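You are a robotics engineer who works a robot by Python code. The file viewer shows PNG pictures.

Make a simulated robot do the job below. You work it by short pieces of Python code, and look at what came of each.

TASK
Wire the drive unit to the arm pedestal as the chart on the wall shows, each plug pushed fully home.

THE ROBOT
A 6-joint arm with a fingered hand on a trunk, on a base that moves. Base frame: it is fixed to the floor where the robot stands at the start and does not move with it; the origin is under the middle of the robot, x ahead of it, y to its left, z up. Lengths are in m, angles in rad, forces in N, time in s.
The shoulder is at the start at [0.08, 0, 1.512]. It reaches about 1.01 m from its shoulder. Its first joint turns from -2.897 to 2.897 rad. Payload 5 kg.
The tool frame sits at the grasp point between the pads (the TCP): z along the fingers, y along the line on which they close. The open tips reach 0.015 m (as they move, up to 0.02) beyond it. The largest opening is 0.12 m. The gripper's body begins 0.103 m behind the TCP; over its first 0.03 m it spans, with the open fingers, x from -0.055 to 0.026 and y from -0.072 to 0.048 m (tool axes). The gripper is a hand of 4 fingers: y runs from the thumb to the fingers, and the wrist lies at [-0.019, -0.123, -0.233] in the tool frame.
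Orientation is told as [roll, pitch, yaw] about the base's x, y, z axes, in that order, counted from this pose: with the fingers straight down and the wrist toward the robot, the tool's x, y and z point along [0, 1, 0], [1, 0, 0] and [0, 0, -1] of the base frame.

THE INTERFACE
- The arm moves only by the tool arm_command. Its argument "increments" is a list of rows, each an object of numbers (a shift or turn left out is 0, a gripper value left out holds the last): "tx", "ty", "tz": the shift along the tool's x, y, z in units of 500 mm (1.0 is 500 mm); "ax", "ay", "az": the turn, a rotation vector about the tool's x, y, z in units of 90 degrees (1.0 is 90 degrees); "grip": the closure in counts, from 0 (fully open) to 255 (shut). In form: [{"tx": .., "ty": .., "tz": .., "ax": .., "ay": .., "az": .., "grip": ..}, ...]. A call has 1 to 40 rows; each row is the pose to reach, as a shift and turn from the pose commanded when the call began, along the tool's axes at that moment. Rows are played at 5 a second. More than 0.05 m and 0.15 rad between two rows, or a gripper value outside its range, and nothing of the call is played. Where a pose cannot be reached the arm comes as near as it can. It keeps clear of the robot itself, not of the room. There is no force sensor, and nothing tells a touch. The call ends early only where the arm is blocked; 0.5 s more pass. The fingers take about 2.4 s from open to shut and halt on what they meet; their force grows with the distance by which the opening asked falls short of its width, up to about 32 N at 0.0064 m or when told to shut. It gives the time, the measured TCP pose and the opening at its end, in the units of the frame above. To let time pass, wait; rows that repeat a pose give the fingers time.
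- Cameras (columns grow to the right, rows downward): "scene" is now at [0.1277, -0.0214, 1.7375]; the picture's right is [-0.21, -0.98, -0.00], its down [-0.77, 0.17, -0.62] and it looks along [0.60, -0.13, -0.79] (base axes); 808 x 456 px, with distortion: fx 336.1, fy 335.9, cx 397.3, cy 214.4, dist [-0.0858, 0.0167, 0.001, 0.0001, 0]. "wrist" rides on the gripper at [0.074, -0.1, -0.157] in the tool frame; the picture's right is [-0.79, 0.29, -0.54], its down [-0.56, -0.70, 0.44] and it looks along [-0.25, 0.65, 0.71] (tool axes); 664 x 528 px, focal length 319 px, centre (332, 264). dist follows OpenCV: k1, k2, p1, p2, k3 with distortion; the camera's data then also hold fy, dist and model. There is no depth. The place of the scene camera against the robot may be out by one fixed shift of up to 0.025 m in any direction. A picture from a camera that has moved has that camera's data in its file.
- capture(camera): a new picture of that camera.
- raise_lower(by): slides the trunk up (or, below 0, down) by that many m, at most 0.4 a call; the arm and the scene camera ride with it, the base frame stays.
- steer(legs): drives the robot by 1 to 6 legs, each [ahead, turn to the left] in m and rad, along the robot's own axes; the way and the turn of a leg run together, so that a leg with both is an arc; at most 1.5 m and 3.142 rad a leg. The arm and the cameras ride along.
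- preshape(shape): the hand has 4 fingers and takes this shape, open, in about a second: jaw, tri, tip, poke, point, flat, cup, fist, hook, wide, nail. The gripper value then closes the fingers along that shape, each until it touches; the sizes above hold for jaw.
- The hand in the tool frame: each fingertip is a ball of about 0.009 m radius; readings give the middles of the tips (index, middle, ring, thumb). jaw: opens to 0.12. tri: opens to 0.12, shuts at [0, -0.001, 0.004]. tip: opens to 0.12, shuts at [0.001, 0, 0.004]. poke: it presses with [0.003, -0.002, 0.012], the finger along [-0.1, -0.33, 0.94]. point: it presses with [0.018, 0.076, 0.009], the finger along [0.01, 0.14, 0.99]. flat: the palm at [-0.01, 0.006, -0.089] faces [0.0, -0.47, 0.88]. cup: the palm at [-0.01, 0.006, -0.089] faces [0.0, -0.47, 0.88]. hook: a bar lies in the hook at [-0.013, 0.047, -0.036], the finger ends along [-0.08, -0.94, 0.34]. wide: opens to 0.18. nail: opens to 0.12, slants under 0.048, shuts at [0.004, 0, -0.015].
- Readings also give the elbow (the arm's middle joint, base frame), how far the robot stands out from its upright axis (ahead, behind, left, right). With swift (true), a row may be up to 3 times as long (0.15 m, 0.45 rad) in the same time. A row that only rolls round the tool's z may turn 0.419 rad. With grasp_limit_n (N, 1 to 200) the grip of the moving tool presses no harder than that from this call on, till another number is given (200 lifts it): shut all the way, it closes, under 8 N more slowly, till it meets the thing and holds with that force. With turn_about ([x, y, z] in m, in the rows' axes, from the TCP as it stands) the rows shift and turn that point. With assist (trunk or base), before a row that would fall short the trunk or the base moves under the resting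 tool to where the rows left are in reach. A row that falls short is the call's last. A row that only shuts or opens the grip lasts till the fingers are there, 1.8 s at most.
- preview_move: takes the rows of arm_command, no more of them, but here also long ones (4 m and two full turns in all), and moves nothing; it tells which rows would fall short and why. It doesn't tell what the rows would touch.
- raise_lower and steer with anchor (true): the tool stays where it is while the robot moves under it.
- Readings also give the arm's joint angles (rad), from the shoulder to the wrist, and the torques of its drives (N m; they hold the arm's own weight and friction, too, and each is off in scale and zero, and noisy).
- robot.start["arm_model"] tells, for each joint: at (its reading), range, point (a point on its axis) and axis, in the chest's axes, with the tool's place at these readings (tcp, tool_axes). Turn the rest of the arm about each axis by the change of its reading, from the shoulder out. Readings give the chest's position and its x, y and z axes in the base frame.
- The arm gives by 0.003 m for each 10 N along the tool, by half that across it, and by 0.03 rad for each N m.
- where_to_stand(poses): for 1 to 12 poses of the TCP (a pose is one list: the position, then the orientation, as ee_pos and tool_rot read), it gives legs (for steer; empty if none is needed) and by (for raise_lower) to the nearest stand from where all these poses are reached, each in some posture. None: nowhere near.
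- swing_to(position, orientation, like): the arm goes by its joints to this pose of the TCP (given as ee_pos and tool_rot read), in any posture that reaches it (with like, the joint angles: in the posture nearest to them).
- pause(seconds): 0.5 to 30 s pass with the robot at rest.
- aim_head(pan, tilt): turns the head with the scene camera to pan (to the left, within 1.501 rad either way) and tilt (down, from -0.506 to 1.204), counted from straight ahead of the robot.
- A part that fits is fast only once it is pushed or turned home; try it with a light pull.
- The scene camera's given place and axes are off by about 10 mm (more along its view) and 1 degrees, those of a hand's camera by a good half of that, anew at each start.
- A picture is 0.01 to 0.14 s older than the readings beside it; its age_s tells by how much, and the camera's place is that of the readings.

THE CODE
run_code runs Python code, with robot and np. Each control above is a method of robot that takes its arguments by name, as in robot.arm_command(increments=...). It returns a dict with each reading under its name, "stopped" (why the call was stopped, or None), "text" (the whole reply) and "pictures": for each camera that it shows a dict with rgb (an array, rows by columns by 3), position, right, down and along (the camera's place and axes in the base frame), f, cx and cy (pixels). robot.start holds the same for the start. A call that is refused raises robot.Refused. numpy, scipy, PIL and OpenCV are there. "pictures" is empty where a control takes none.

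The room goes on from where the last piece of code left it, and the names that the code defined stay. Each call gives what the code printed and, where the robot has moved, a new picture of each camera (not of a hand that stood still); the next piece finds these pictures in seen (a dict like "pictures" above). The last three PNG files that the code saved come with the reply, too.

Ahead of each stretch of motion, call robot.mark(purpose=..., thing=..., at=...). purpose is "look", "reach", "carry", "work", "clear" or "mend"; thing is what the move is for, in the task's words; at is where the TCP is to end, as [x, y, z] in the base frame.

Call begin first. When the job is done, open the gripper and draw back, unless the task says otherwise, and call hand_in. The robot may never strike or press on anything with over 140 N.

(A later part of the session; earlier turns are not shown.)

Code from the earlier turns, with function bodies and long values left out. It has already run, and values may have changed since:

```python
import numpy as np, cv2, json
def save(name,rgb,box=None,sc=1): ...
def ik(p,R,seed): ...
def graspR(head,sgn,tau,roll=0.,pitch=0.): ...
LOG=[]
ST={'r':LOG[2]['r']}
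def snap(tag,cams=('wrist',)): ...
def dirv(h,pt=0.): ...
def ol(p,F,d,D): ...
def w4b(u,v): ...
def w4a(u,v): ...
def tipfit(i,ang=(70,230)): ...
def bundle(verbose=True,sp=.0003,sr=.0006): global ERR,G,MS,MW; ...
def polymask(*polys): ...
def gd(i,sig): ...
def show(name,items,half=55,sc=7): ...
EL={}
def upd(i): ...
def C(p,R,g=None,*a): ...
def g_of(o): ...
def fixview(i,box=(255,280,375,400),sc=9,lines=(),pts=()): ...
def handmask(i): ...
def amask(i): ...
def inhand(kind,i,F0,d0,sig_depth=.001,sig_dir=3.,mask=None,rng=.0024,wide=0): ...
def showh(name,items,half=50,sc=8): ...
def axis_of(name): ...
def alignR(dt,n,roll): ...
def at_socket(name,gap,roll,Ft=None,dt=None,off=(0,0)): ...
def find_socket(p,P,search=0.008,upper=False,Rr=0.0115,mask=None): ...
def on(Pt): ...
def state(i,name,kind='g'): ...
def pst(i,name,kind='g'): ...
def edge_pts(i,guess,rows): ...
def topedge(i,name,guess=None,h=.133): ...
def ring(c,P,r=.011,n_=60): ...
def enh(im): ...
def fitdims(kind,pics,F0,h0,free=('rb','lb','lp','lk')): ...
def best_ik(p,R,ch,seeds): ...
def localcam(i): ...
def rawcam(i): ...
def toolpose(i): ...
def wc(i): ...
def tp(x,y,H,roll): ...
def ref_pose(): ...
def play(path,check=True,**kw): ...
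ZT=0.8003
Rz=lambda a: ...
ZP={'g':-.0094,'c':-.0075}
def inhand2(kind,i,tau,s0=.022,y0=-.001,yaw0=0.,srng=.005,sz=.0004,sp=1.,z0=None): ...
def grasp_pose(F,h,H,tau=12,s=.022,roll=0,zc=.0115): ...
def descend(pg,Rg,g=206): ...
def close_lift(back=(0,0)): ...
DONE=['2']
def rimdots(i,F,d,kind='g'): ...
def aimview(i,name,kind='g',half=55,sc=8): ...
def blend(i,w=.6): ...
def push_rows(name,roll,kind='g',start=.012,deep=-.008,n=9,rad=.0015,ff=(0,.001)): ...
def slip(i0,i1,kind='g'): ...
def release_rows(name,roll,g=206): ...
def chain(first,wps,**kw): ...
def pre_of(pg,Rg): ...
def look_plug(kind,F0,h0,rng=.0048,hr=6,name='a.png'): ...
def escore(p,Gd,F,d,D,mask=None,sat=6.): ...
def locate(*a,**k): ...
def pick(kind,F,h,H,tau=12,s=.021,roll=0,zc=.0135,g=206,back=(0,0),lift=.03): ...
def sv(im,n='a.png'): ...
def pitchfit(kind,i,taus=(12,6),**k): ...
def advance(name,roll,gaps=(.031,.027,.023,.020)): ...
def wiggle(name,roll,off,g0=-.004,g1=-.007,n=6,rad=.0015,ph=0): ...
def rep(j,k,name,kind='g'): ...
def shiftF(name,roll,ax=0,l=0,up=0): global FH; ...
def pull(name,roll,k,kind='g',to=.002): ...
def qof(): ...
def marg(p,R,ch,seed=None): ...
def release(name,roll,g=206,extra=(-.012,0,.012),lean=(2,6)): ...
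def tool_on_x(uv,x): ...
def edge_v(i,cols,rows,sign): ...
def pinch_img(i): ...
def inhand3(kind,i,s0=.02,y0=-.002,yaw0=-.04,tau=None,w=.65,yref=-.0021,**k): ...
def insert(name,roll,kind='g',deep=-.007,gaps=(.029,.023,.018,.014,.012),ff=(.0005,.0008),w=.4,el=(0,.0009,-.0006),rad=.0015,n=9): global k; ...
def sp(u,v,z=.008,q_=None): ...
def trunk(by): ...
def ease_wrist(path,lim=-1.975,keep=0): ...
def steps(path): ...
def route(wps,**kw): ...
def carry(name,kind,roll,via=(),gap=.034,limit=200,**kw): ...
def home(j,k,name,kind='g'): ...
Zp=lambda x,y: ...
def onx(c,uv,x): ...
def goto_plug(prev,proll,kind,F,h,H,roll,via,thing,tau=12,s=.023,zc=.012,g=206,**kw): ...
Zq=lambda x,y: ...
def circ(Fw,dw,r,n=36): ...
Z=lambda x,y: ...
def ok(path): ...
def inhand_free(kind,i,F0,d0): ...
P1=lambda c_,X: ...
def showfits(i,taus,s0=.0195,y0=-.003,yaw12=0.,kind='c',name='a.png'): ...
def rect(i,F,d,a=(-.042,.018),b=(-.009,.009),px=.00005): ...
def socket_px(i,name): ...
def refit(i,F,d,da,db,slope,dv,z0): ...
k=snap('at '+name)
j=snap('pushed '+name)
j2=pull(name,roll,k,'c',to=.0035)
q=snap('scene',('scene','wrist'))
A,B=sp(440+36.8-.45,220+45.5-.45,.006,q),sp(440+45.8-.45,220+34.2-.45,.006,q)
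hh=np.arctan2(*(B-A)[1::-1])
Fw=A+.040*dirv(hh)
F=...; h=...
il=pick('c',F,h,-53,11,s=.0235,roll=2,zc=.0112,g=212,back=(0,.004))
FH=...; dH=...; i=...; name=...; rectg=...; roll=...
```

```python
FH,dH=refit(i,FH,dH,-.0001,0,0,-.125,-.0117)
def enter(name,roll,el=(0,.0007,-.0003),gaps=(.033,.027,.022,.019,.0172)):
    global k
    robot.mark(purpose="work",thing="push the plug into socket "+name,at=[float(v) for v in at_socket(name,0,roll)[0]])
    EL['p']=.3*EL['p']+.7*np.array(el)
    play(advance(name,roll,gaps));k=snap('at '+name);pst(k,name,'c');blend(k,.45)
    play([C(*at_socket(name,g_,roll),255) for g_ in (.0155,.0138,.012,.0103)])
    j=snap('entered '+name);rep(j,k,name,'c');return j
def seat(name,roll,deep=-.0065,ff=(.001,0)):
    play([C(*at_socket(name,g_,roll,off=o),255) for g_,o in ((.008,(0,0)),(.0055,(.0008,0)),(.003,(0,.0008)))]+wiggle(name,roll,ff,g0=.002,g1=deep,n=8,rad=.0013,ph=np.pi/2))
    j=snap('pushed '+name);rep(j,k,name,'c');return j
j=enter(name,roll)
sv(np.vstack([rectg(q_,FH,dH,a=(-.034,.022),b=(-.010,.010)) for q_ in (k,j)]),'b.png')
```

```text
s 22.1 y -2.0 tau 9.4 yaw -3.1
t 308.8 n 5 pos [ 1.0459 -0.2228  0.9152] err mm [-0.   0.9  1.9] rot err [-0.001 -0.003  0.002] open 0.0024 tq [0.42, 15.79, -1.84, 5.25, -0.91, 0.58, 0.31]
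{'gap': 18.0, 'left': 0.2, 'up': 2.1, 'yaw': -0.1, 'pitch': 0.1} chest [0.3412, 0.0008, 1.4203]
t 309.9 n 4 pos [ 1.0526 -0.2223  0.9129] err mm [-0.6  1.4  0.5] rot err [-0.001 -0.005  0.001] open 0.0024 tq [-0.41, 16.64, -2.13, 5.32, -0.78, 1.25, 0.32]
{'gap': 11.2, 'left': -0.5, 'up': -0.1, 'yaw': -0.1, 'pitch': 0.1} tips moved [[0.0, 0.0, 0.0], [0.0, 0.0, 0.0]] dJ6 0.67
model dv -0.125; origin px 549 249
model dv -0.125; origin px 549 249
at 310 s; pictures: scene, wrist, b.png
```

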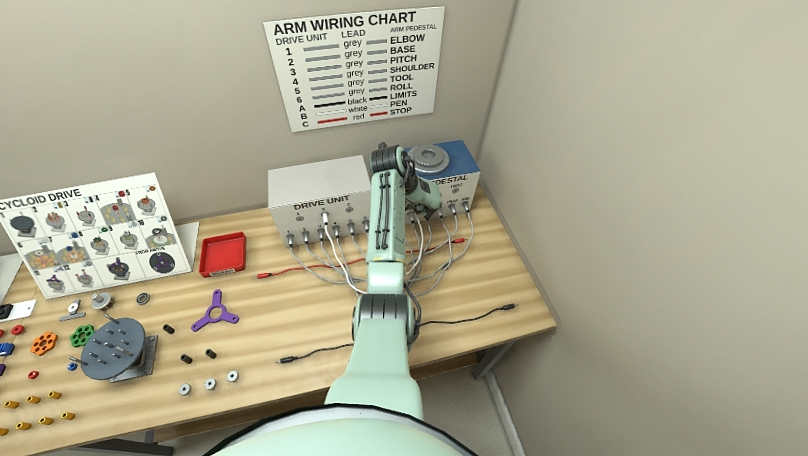

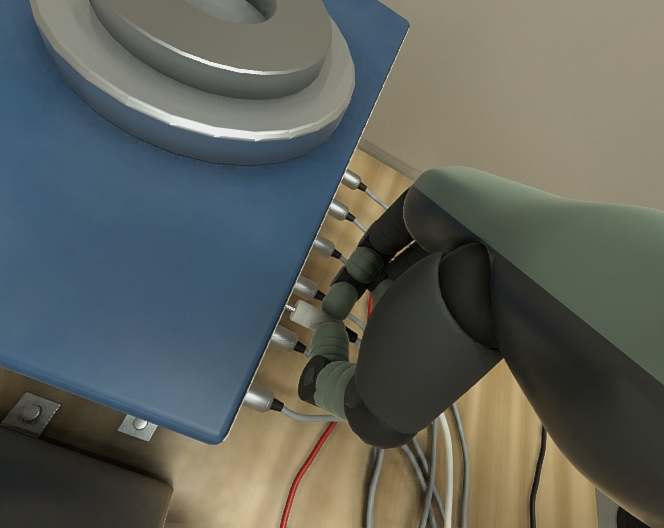

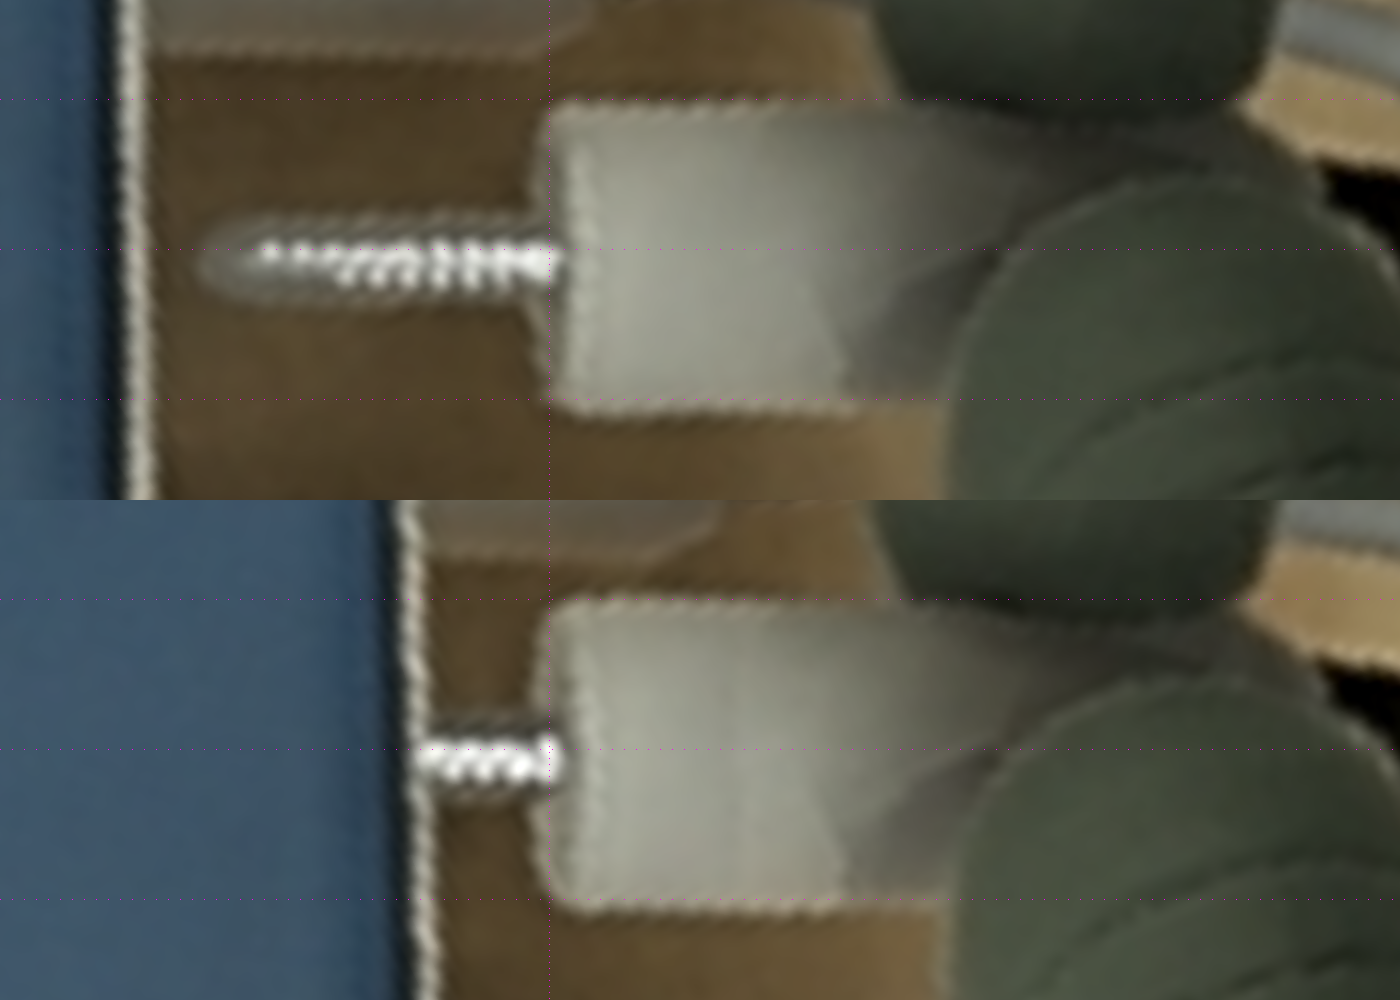

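```python
EL['p']=np.array([-.0002,.001,.0003])
j=seat(name,roll)
ims=[rectg(j,FH,dH,a=(-.044,.012),b=(-.010,.010))]
if home(j,k,name,'c'):
    j2=pull(name,roll,k,'c',to=.003);ims.append(rectg(j2,FH,dH,a=(-.044,.012),b=(-.010,.010)))
sv(np.vstack([rectg(k,FH,dH,a=(-.044,.012),b=(-.010,.010))]+ims),'b.png')
```

```text
t 312.3 n 11 pos [ 1.0623 -0.2238  0.9126] err mm [-7.7 -1.3 -0. ] rot err [-0.001 -0.003 -0.005] open 0.0023 tq [-3.3, 21.22, -1.76, 7.13, 1.02, 5.73, 0.56]
{'gap': 1.4, 'left': -1.4, 'up': 0.0, 'yaw': -0.5, 'pitch': 0.1} tips moved [[0.0, 0.0, 0.0], [-3.1, 1.6, 0.3]] dJ6 5.15
model dv -0.125; origin px 300 249
unloaded hand gap 3.3 force 21
model dv -0.125; origin px 300 249
at 312 s; pictures: scene, wrist, b.png
```

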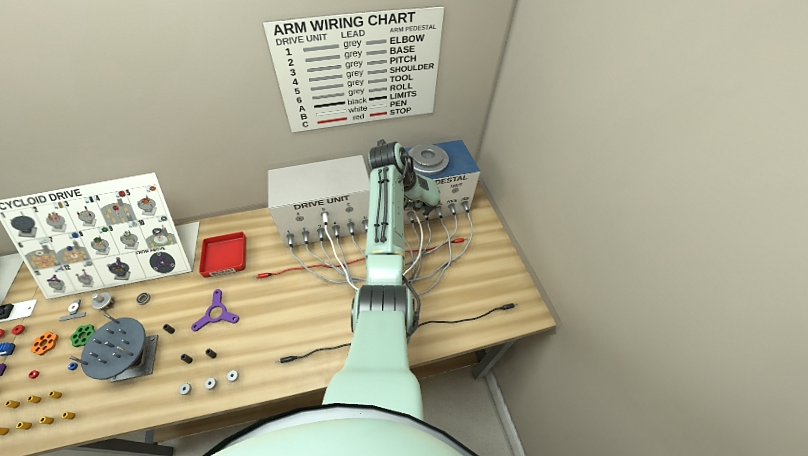

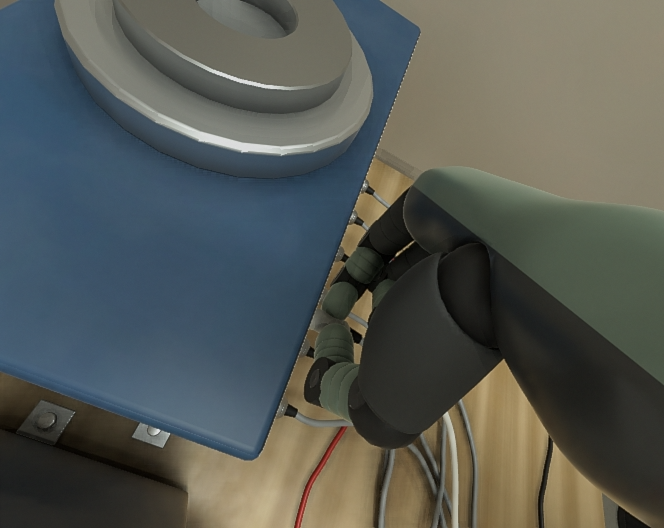

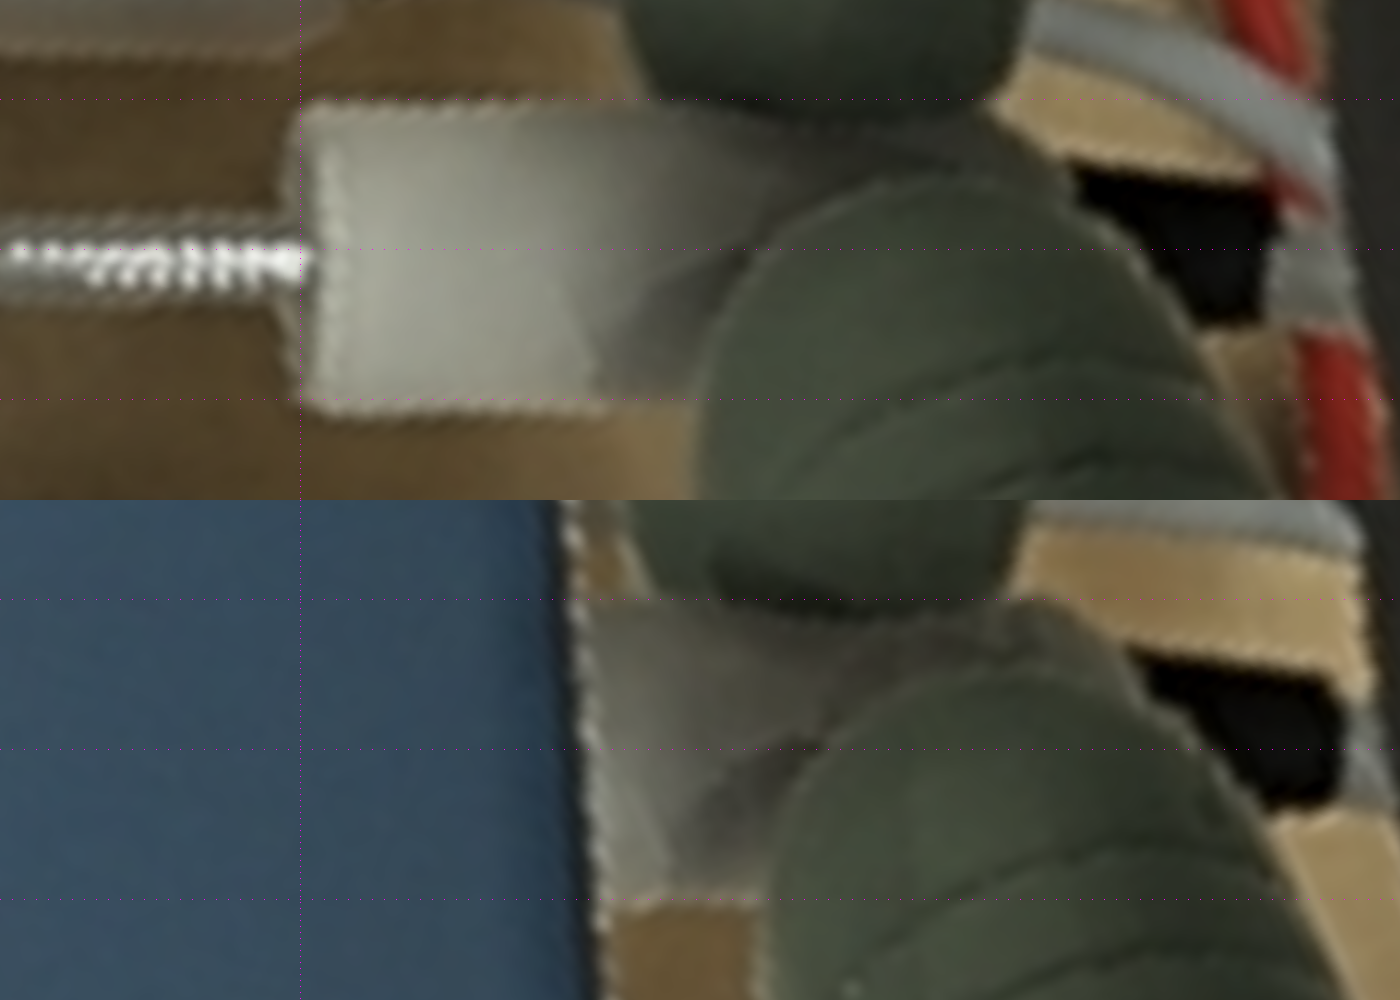

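```python
rows=[C(*at_socket(name,g_,roll,off=o),255) for g_,o in ((-.002,(.0015,.001)),(.001,(.002,.002)))]
play(rows+wiggle(name,roll,(.002,.0018),g0=0,g1=-.0075,n=6,rad=.0012,ph=0))
j=snap('pushed '+name);rep(j,k,name,'c');home(j,k,name,'c')
sv(np.vstack([rectg(q_,FH,dH,a=(-.044,.012),b=(-.010,.010)) for q_ in (k,j)]),'b.png')
```

```text
t 314.0 n 8 pos [ 1.0657 -0.222   0.9133] err mm [-5.3 -0.5 -1.1] rot err [-0.    -0.001 -0.003] open 0.0018 tq [-2.81, 20.27, -1.79, 6.03, 0.53, 4.01, 0.47]
{'gap': -2.2, 'left': 0.8, 'up': 1.2, 'yaw': -0.5, 'pitch': -0.1} tips moved [[0.0, 0.0, 0.0], [-2.5, 0.7, 1.1]] dJ6 3.43
unloaded hand gap -1.0 force 14
model dv -0.125; origin px 300 249
model dv -0.125; origin px 300 249
at 314 s; pictures: scene, wrist, b.png
```

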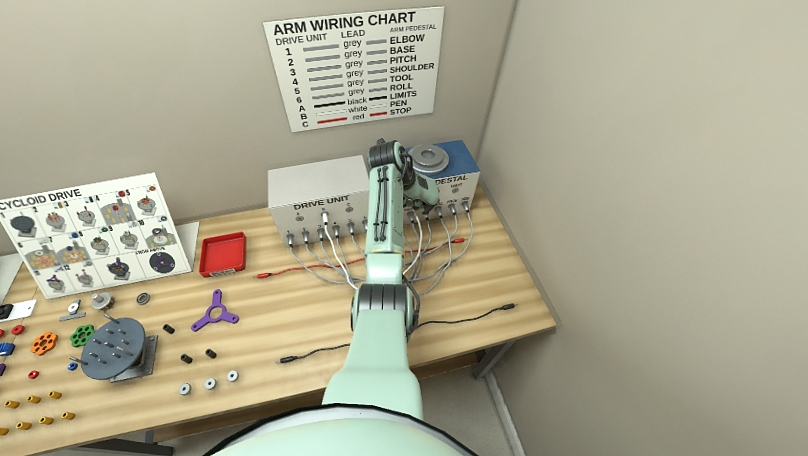

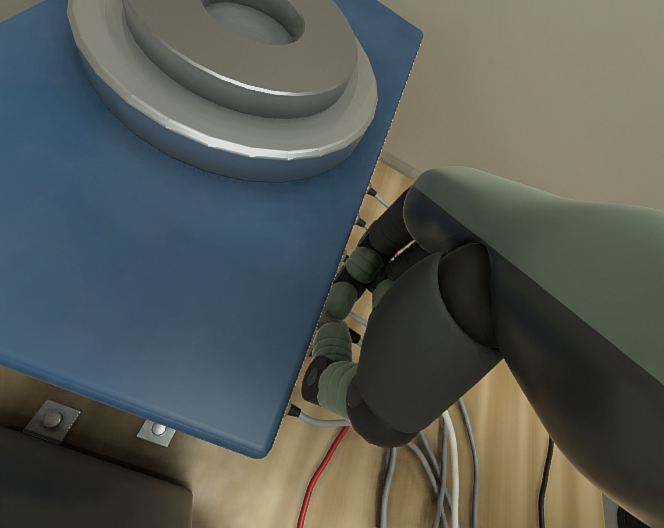

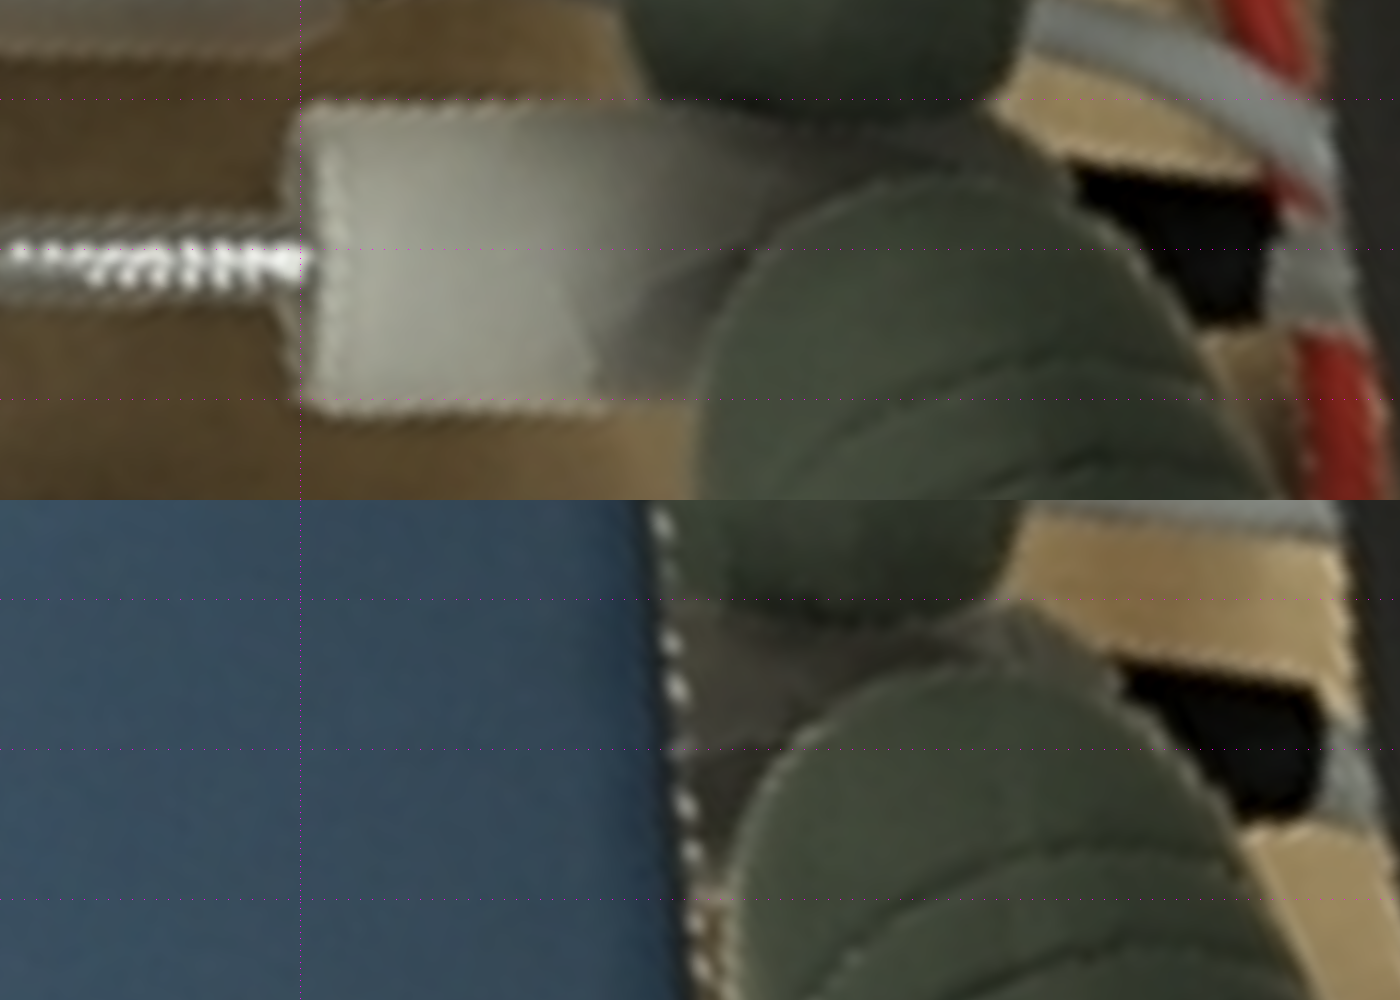

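```python
shiftF(name,roll,0,.0008,.001)
j2=pull(name,roll,k,'c',to=.0025)
q=snap('scene',('scene','wrist'));save('c.png',LOG[q]['scene']['rgb'],(190,190,500,400),4)
```

```text
t 315.1 n 3 pos [ 1.0639 -0.2218  0.9141] err mm [2.9 1.  0.5] rot err [-0.    -0.001  0.002] open 0.0019 tq [1.4, 13.56, -1.94, 3.34, -1.4, -2.29, -0.09]
{'gap': -0.4, 'left': -0.3, 'up': -0.4, 'yaw': -0.2, 'pitch': -0.1} tips moved [[0.0, 0.0, 0.0], [-0.4, 0.8, 0.6]] dJ6 -2.87
at 315 s; pictures: scene, wrist, c.png
```

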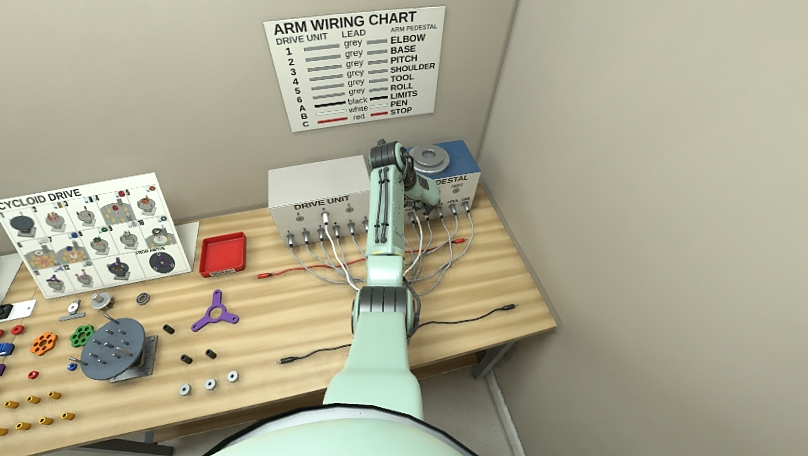

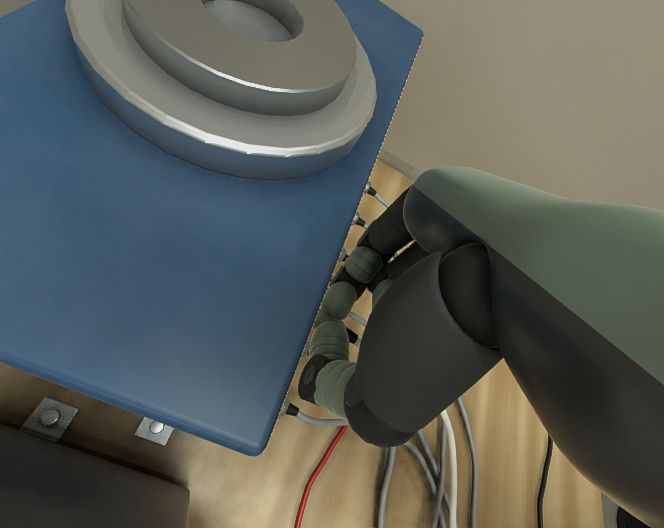

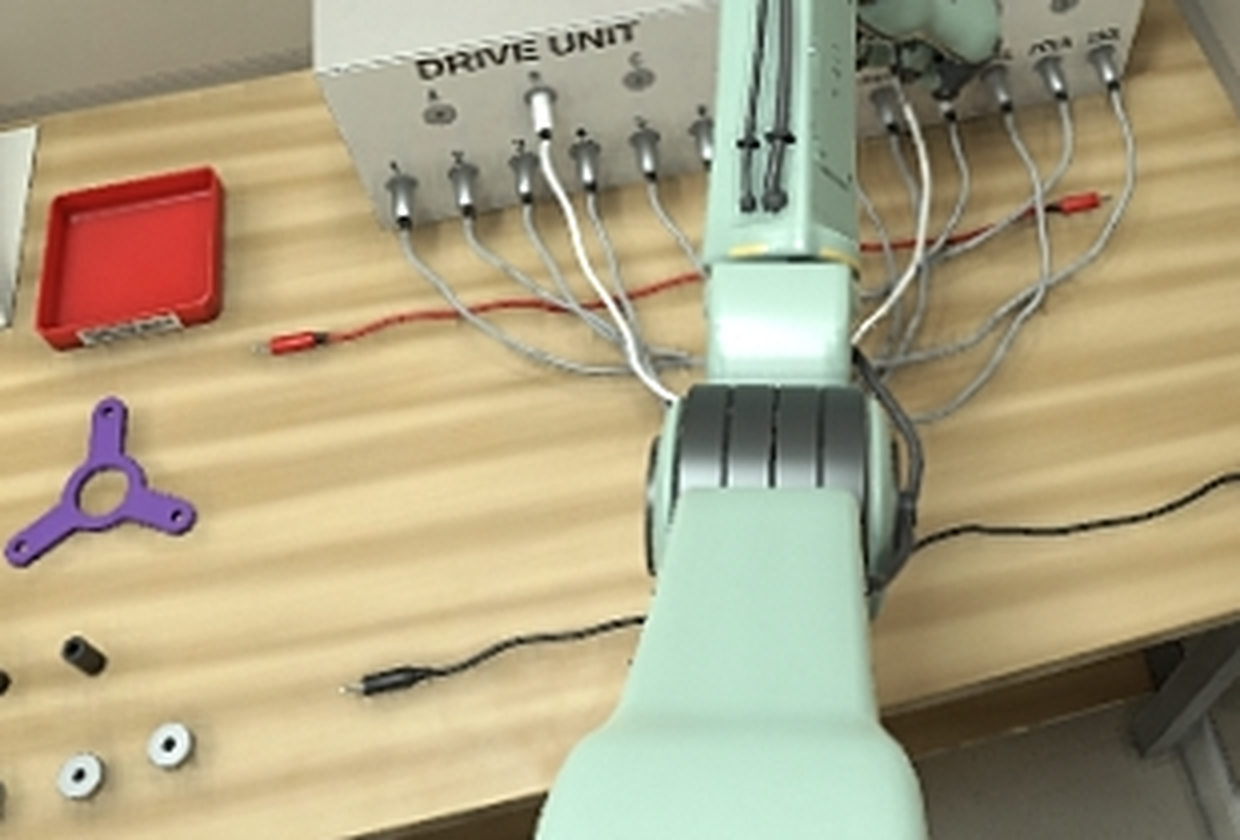

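```python
DONE.append('PEN');ZP['c']=-.0105
F,h=goto_plug('PEN',10,'c',np.array([.993,.247,ZT+.006]),np.radians(90),89,0,[((-.05,.025,.012),graspR(6,1,15,9)),([.965,.03,.955],graspR(50,1,13,5)),([.982,.185,.89],graspR(83,1,12,1))],"left plug of the red lead",g=212,zc=.0112,s=.0235,tau=11,v=.046)
q=snap('scene',('scene','wrist'));save('c.png',LOG[q]['scene']['rgb'],(230,190,540,400),4)
```

```text
t 317.5 n 5 pos [ 1.0466 -0.224   0.947 ] err mm [-1.1  0.2  0.6] rot err [ 0.004  0.002 -0.002] open 0.0241 tq [0.39, 16.26, -1.61, 4.92, -0.82, 1.06, 0.25]
t 320.9 n 14 pos [0.9937 0.2162 0.8342] err mm [0.3 1.5 0. ] rot err [ 0.002  0.004 -0.   ] open 0.0197 tq [0.86, 11.81, -2.12, 6.37, -0.1, 1.95, 0.32]
plug [0.9945 0.2458 0.8063] 87.6 48.4 0 sockets
at 321 s; pictures: scene, wrist, a.png, c.png
```

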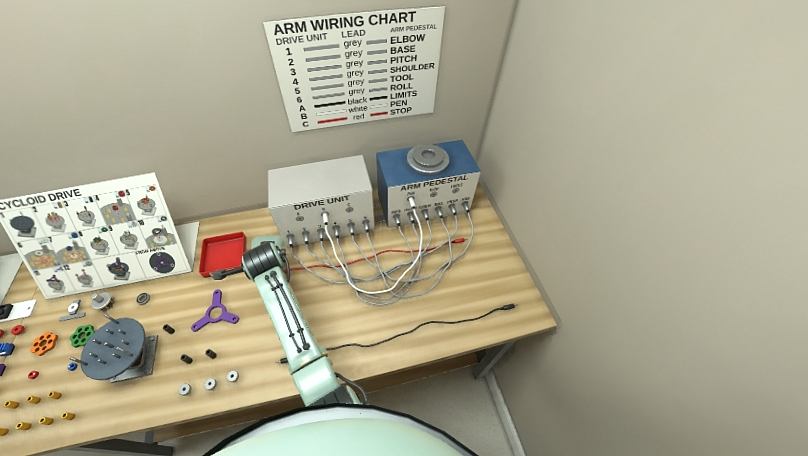

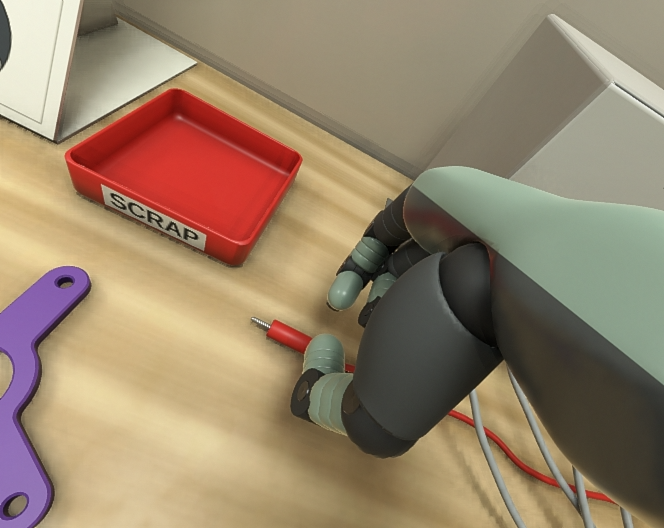

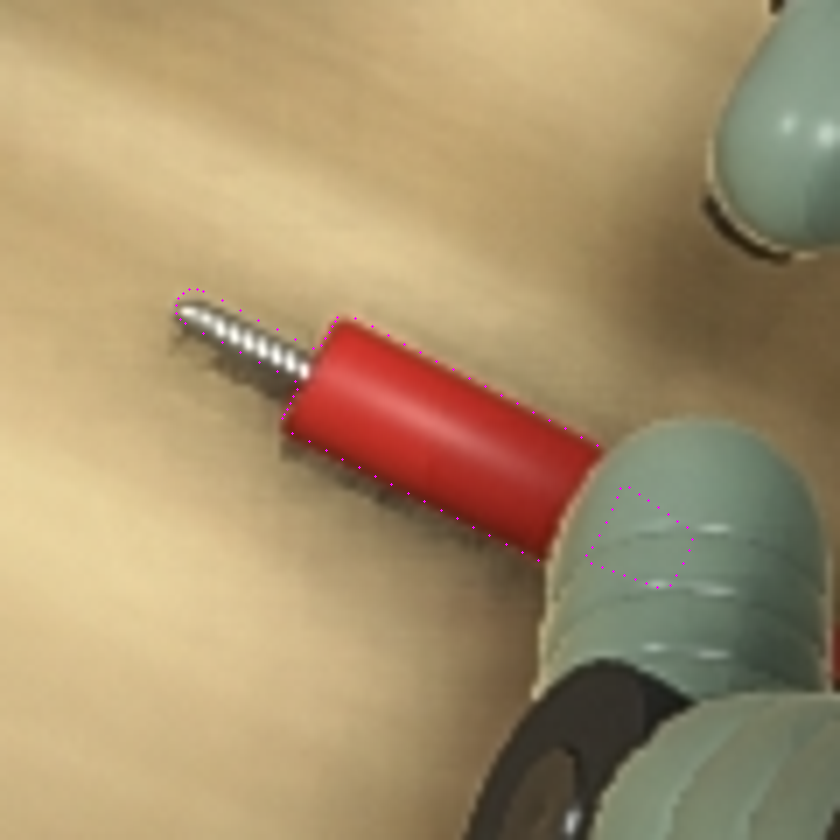

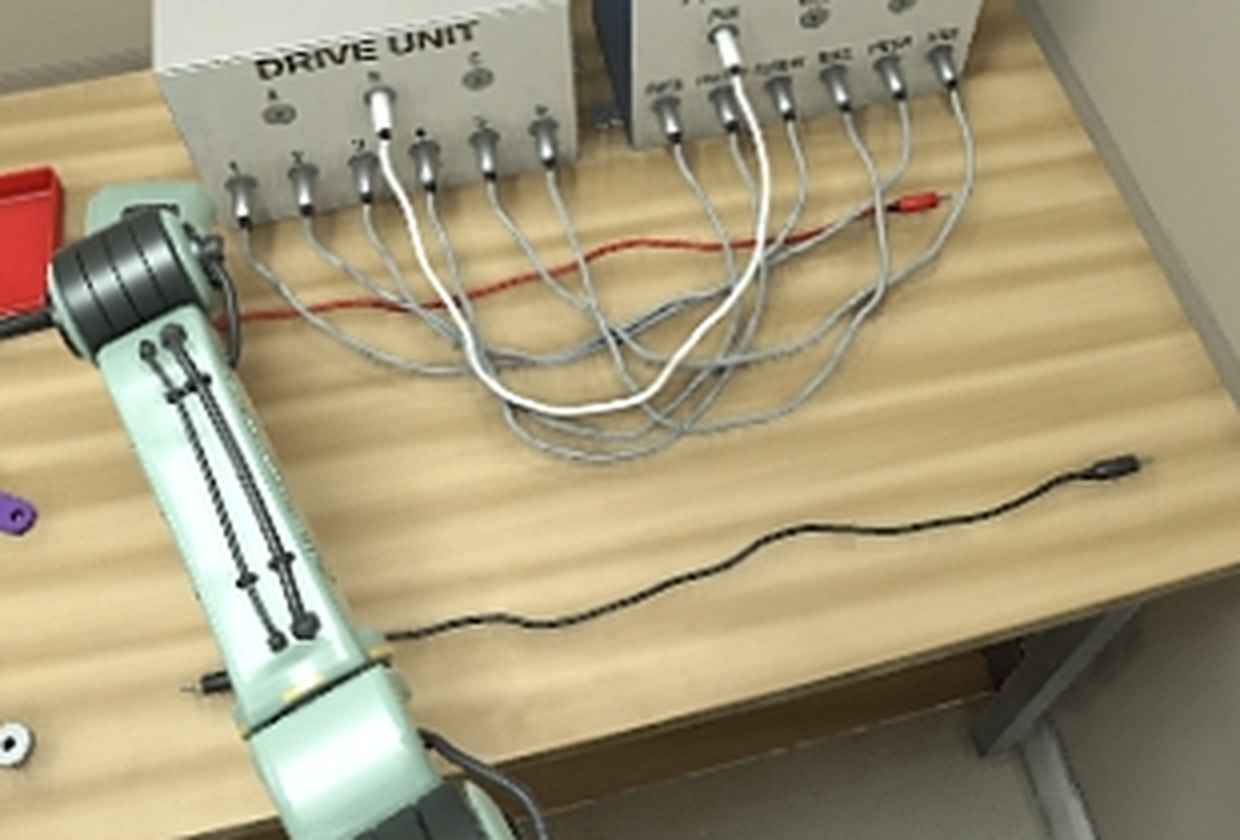

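```python
ch=np.array(ST['r']['chest position'])
print([sp(*a,z=0,q_=q).round(3) for a in ((183,272),(47,297),(213,352),(186,360),(168,330),(115,375))])
def chk(P):
    q_=qof()
    for a,b in P:
        q_,e=ik(np.array(a)-ch,b,q_);print(np.round(a,2),q_.round(2),round(e,3),'wrist',(a+b@[-.019,-.123,-.233]).round(2))
P=[([.985,.28,.865],graspR(93,1,11,0,12)),([.945,.42,.98],graspR(98,1,11,0,30)),([.89,.52,1.14],graspR(100,1,11,0,45)),([.85,.54,1.28],graspR(100,1,11,0,56)),
   ([.77,.38,1.35],graspR(90,1,11,0,66)),([.75,.18,1.35],graspR(70,1,11,0,66)),([.80,-.05,1.31],graspR(45,1,11,0,58)),([.88,-.25,1.15],graspR(15,1,11,5,32)),([.97,-.29,.97],graspR(2,1,11,10,8))]
chk(P)
```

```text
[array([1.058, 0.469, 0.8  ]), array([1.055, 0.864, 0.8  ]), array([0.801, 0.358, 0.8  ]), array([0.794, 0.425, 0.8  ]), array([0.883, 0.484, 0.8  ]), array([0.789, 0.6  , 0.8  ])]
[0.98 0.28 0.86] [-0.35  0.25  0.    1.54  0.14 -1.06  0.41] 0.0 wrist [0.87 0.17 1.07]
[0.94 0.42 0.98] [-0.51  0.31  0.    1.67  0.31 -1.1   0.6 ] 0.0 wrist [0.85 0.24 1.14]
[0.89 0.52 1.14] [-0.66  0.42  0.    1.85  0.33 -1.21  0.9 ] 0.0 wrist [0.8  0.3  1.25]
[0.85 0.54 1.28] [-0.71  0.53  0.    2.03  0.34 -1.34  1.13] 0.0 wrist [0.77 0.3  1.35]
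[0.77 0.38 1.35] [-0.55  0.37  0.    2.57  0.38 -1.56  1.36] 0.018 wrist [0.65 0.15 1.38]
[0.75 0.18 1.35] [ 0.22  0.22  0.    2.57  1.03 -1.5   1.17] 0.124 wrist [0.56 0.   1.38]
[ 0.8  -0.05  1.31] [ 0.84  0.28  0.    2.57  1.07 -1.71  1.12] 0.083 wrist [ 0.55 -0.12  1.38]
[ 0.88 -0.25  1.15] [ 0.65  0.24  0.    2.41  0.13 -1.76  0.99] 0.0 wrist [ 0.68 -0.2   1.32]
[ 0.97 -0.29  0.97] [ 0.44  0.38  0.    1.74 -0.29 -1.63  1.12] 0.0 wrist [ 0.87 -0.21  1.2 ]
at 321 s; pictures: none, as the robot has not moved
```

```python
P2=[([.84,.38,1.36],graspR(95,1,11,10,66)),([.85,.17,1.37],graspR(80,1,11,20,66)),([.88,-.06,1.32],graspR(55,1,11,22,58)),([.91,-.25,1.16],graspR(20,1,11,15,32))]
chk(P[:4]+P2)
EL['p']=np.array([.001,.0005,.0003])
il=pick('c',F,h,88,11,s=.0235,roll=0,zc=.0112,g=212,back=(-.002,.006))
FH,dH=inhand2('c',il,11,s0=.021,y0=-.003)
if ST['r']['opening']>.001 and .016<np.linalg.norm(FH-[.004,-.003,-.0105])<.026:
    EL['p']=np.zeros(3)
    robot.mark(purpose="carry",thing="red lead, out from under the grey leads",at=[.945,.42,.98])
    play(route([C(a,b,255) for a,b in P[:2]],v=.032),grasp_limit_n=200)
    q=snap('red half',('scene','wrist'));save('c.png',LOG[q]['scene']['rgb'],(170,170,510,380),4)
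```

```text
[0.98 0.28 0.86] [-0.35  0.25  0.    1.54  0.14 -1.06  0.41] 0.0 wrist [0.87 0.17 1.07]
[0.94 0.42 0.98] [-0.51  0.31  0.    1.67  0.31 -1.1   0.6 ] 0.0 wrist [0.85 0.24 1.14]
[0.89 0.52 1.14] [-0.66  0.42  0.    1.85  0.33 -1.21  0.9 ] 0.0 wrist [0.8  0.3  1.25]
[0.85 0.54 1.28] [-0.71  0.53  0.    2.03  0.34 -1.34  1.13] 0.0 wrist [0.77 0.3  1.35]
[0.84 0.38 1.36] [-0.33  0.53  0.    2.3   0.81 -1.58  1.26] 0.0 wrist [0.78 0.13 1.4 ]
[0.85 0.17 1.37] [ 0.22  0.54  0.    2.38  1.26 -1.75  1.34] 0.0 wrist [ 0.77 -0.08  1.42]
[ 0.88 -0.06  1.32] [ 0.7   0.54  0.    2.29  1.26 -1.88  1.21] 0.0 wrist [ 0.71 -0.25  1.4 ]
[ 0.91 -0.25  1.16] [ 0.72  0.39  0.    2.24  0.38 -1.88  0.97] 0.0 wrist [ 0.71 -0.26  1.34]
t 322.4 n 6 pos [0.9917 0.2217 0.7951] err mm [-1.3  0.3  0.3] rot err [ 0.003 -0.003  0.004] open 0.0197 tq [0.55, 11.35, -1.66, 4.98, -0.3, 1.97, 0.32]
down off [-2.5 -0.6 -0.2]
t 324.6 n 5 pos [0.9885 0.2282 0.8265] err mm [-2.5  0.8  1.7] rot err [ 0.003 -0.004  0.003] open 0.0043 tq [0.49, 11.95, -2.2, 4.99, -0.09, 1.73, 0.16]
in hand: s 23.1 y -2.3 yaw -3.9 dz 0.1 dpitch 0.1 score 46.7
t 326.8 n 8 pos [0.9449 0.4196 0.9831] err mm [-0.1 -0.4  3.1] rot err [-0.002  0.001 -0.003] open 0.0009 tq [0.06, 12.67, -1.61, 5.69, 0.4, 2.13, 0.3]
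at 327 s; pictures: scene, wrist, c.png
```

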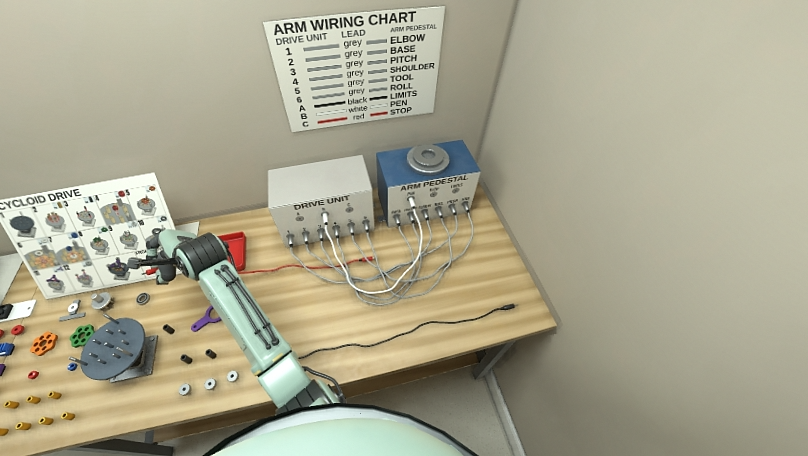

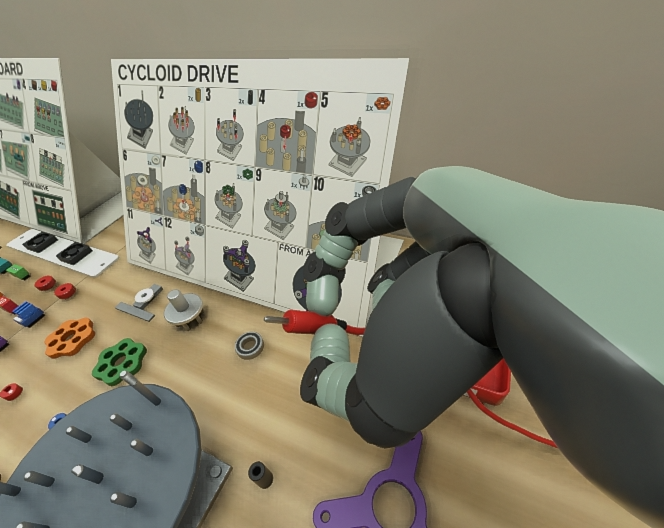

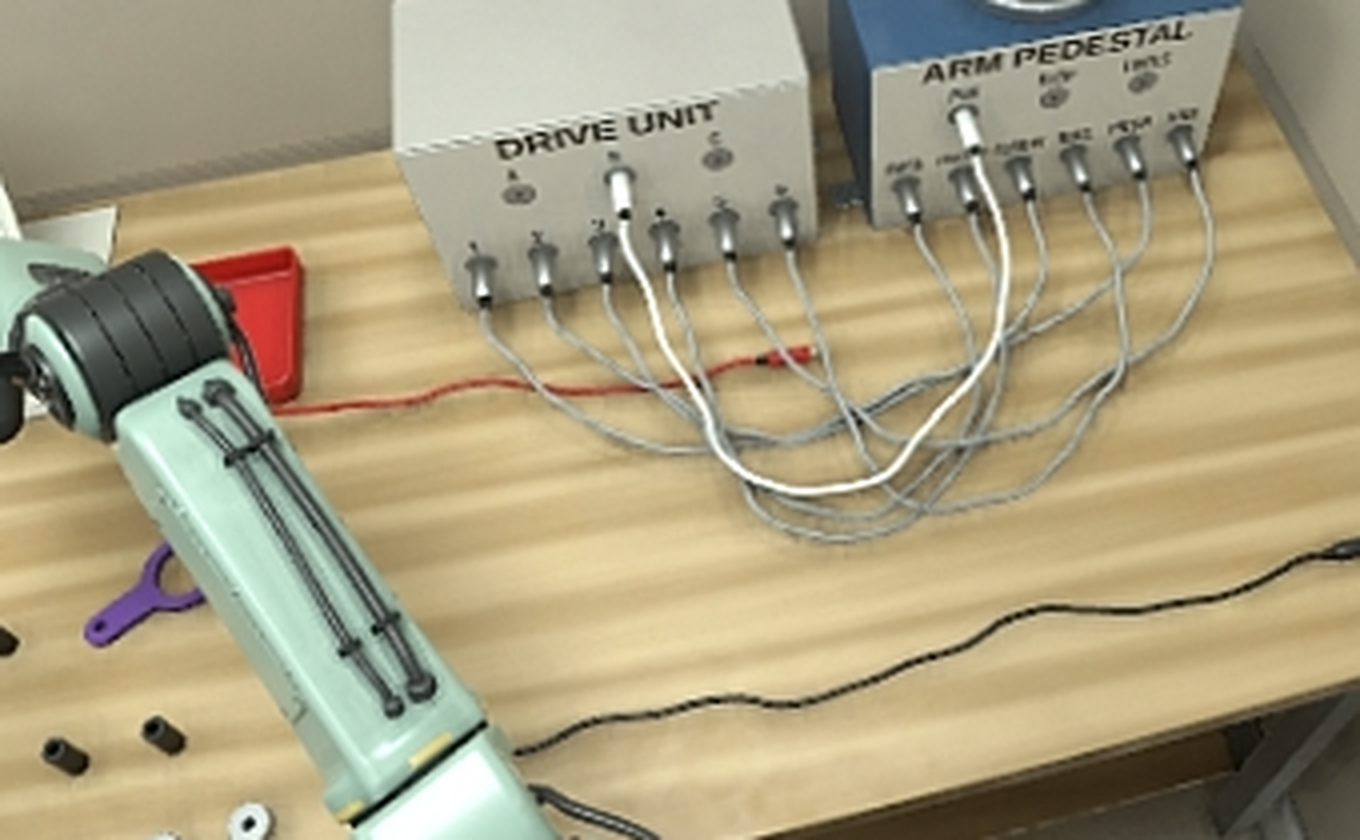

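```python
robot.mark(purpose="carry",thing="red lead, out from under the grey leads",at=[.85,.54,1.28])
play(route([C(a,b,255) for a,b in P[2:4]],v=.034),grasp_limit_n=14)
q=snap('red out',('scene','wrist'));save('c.png',LOG[q]['scene']['rgb'],(130,170,470,380),4);print(ST['r']['fingertips'][0],ST['r']['fingertips'][3])
```

```text
t 329.6 n 11 pos [0.8482 0.5404 1.2783] err mm [-1.8  0.4 -1.7] rot err [-0.001  0.005 -0.003] open 0.0022 tq [0.3, 14.2, -1.76, 3.88, 0.47, 2.93, 0.12]
[0.0048, 0.0101, -0.0142] [0.0041, -0.0128, -0.0158]
at 330 s; pictures: scene, wrist, c.png
```

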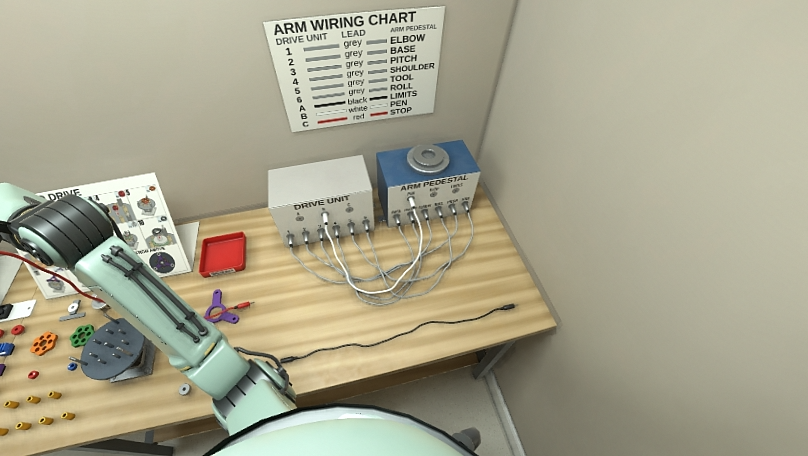

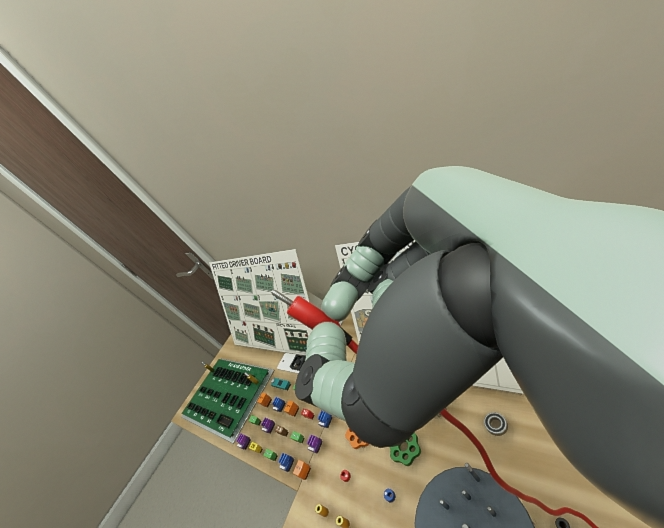

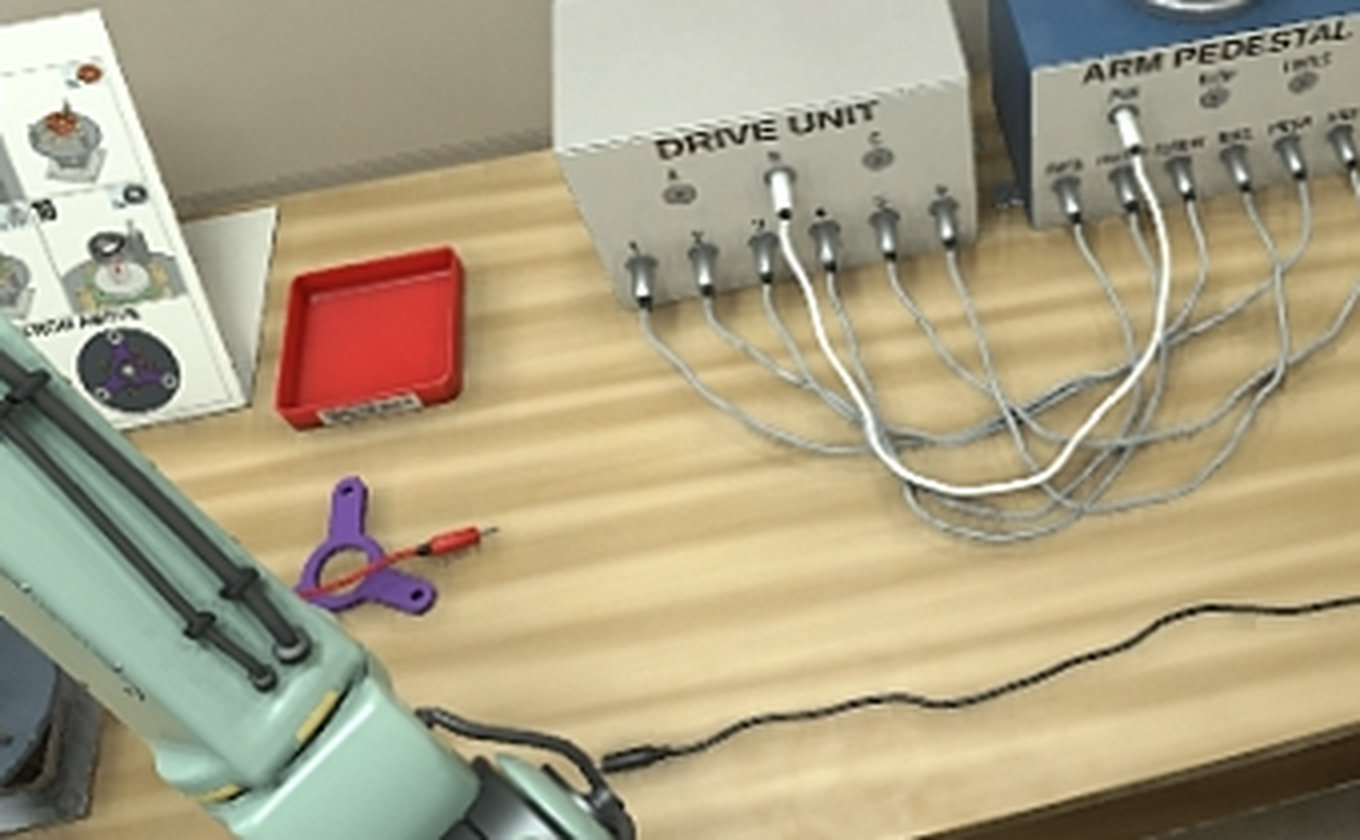

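```python
print(sp(130+420/4-.4,170+551/4-.4,.006,q).round(3),sp(130+497/4-.4,170+528/4-.4,.006,q).round(3))
P3=[([.875,.42,1.345],graspR(97,1,11,5,64)),([.905,.29,1.39],graspR(90,1,11,10,68)),([.915,.15,1.395],graspR(75,1,11,14,68)),([.915,-.05,1.325],graspR(48,1,11,15,58)),([.925,-.24,1.17],graspR(16,1,11,12,34))]
chk(P3)
path=route([C(a,b,255) for a,b in P3],v=.036);print(len(path),ok(path))
robot.mark(purpose="carry",thing="red plug to socket STOP",at=[1.06,-.2925,.915])
play(path)
q=snap('red swept',('scene','wrist'));save('c.png',LOG[q]['scene']['rgb'],(170,170,510,380),4);print(ST['r']['fingertips'][0],ST['r']['fingertips'][3])
```

```text
[0.911 0.307 0.806] [0.917 0.255 0.806]
[0.88 0.42 1.34] [-0.42  0.55  0.    2.18  0.68 -1.48  1.18] 0.0 wrist [0.8  0.17 1.39]
[0.9  0.29 1.39] [-0.1   0.61  0.    2.22  0.96 -1.59  1.26] 0.0 wrist [0.82 0.04 1.42]
[0.92 0.15 1.4 ] [ 0.21  0.6   0.    2.32  1.08 -1.67  1.33] 0.0 wrist [ 0.79 -0.08  1.43]
[ 0.92 -0.05  1.32] [ 0.59  0.5   0.    2.41  0.95 -1.8   1.27] 0.0 wrist [ 0.71 -0.19  1.4 ]
[ 0.92 -0.24  1.17] [ 0.63  0.37  0.    2.29  0.25 -1.82  1.05] 0.0 wrist [ 0.72 -0.22  1.34]
25 ok
t 336.6 n 25 pos [ 0.924  -0.2379  1.1704] err mm [-1.   2.1  0.4] rot err [-0.002 -0.002 -0.   ] open 0.002 tq [0.39, 11.67, -2.13, 3.42, 0.15, 2.02, 0.21]
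[0.0048, 0.0101, -0.0142] [0.0036, -0.0122, -0.0155]
at 337 s; pictures: scene, wrist, c.png
```

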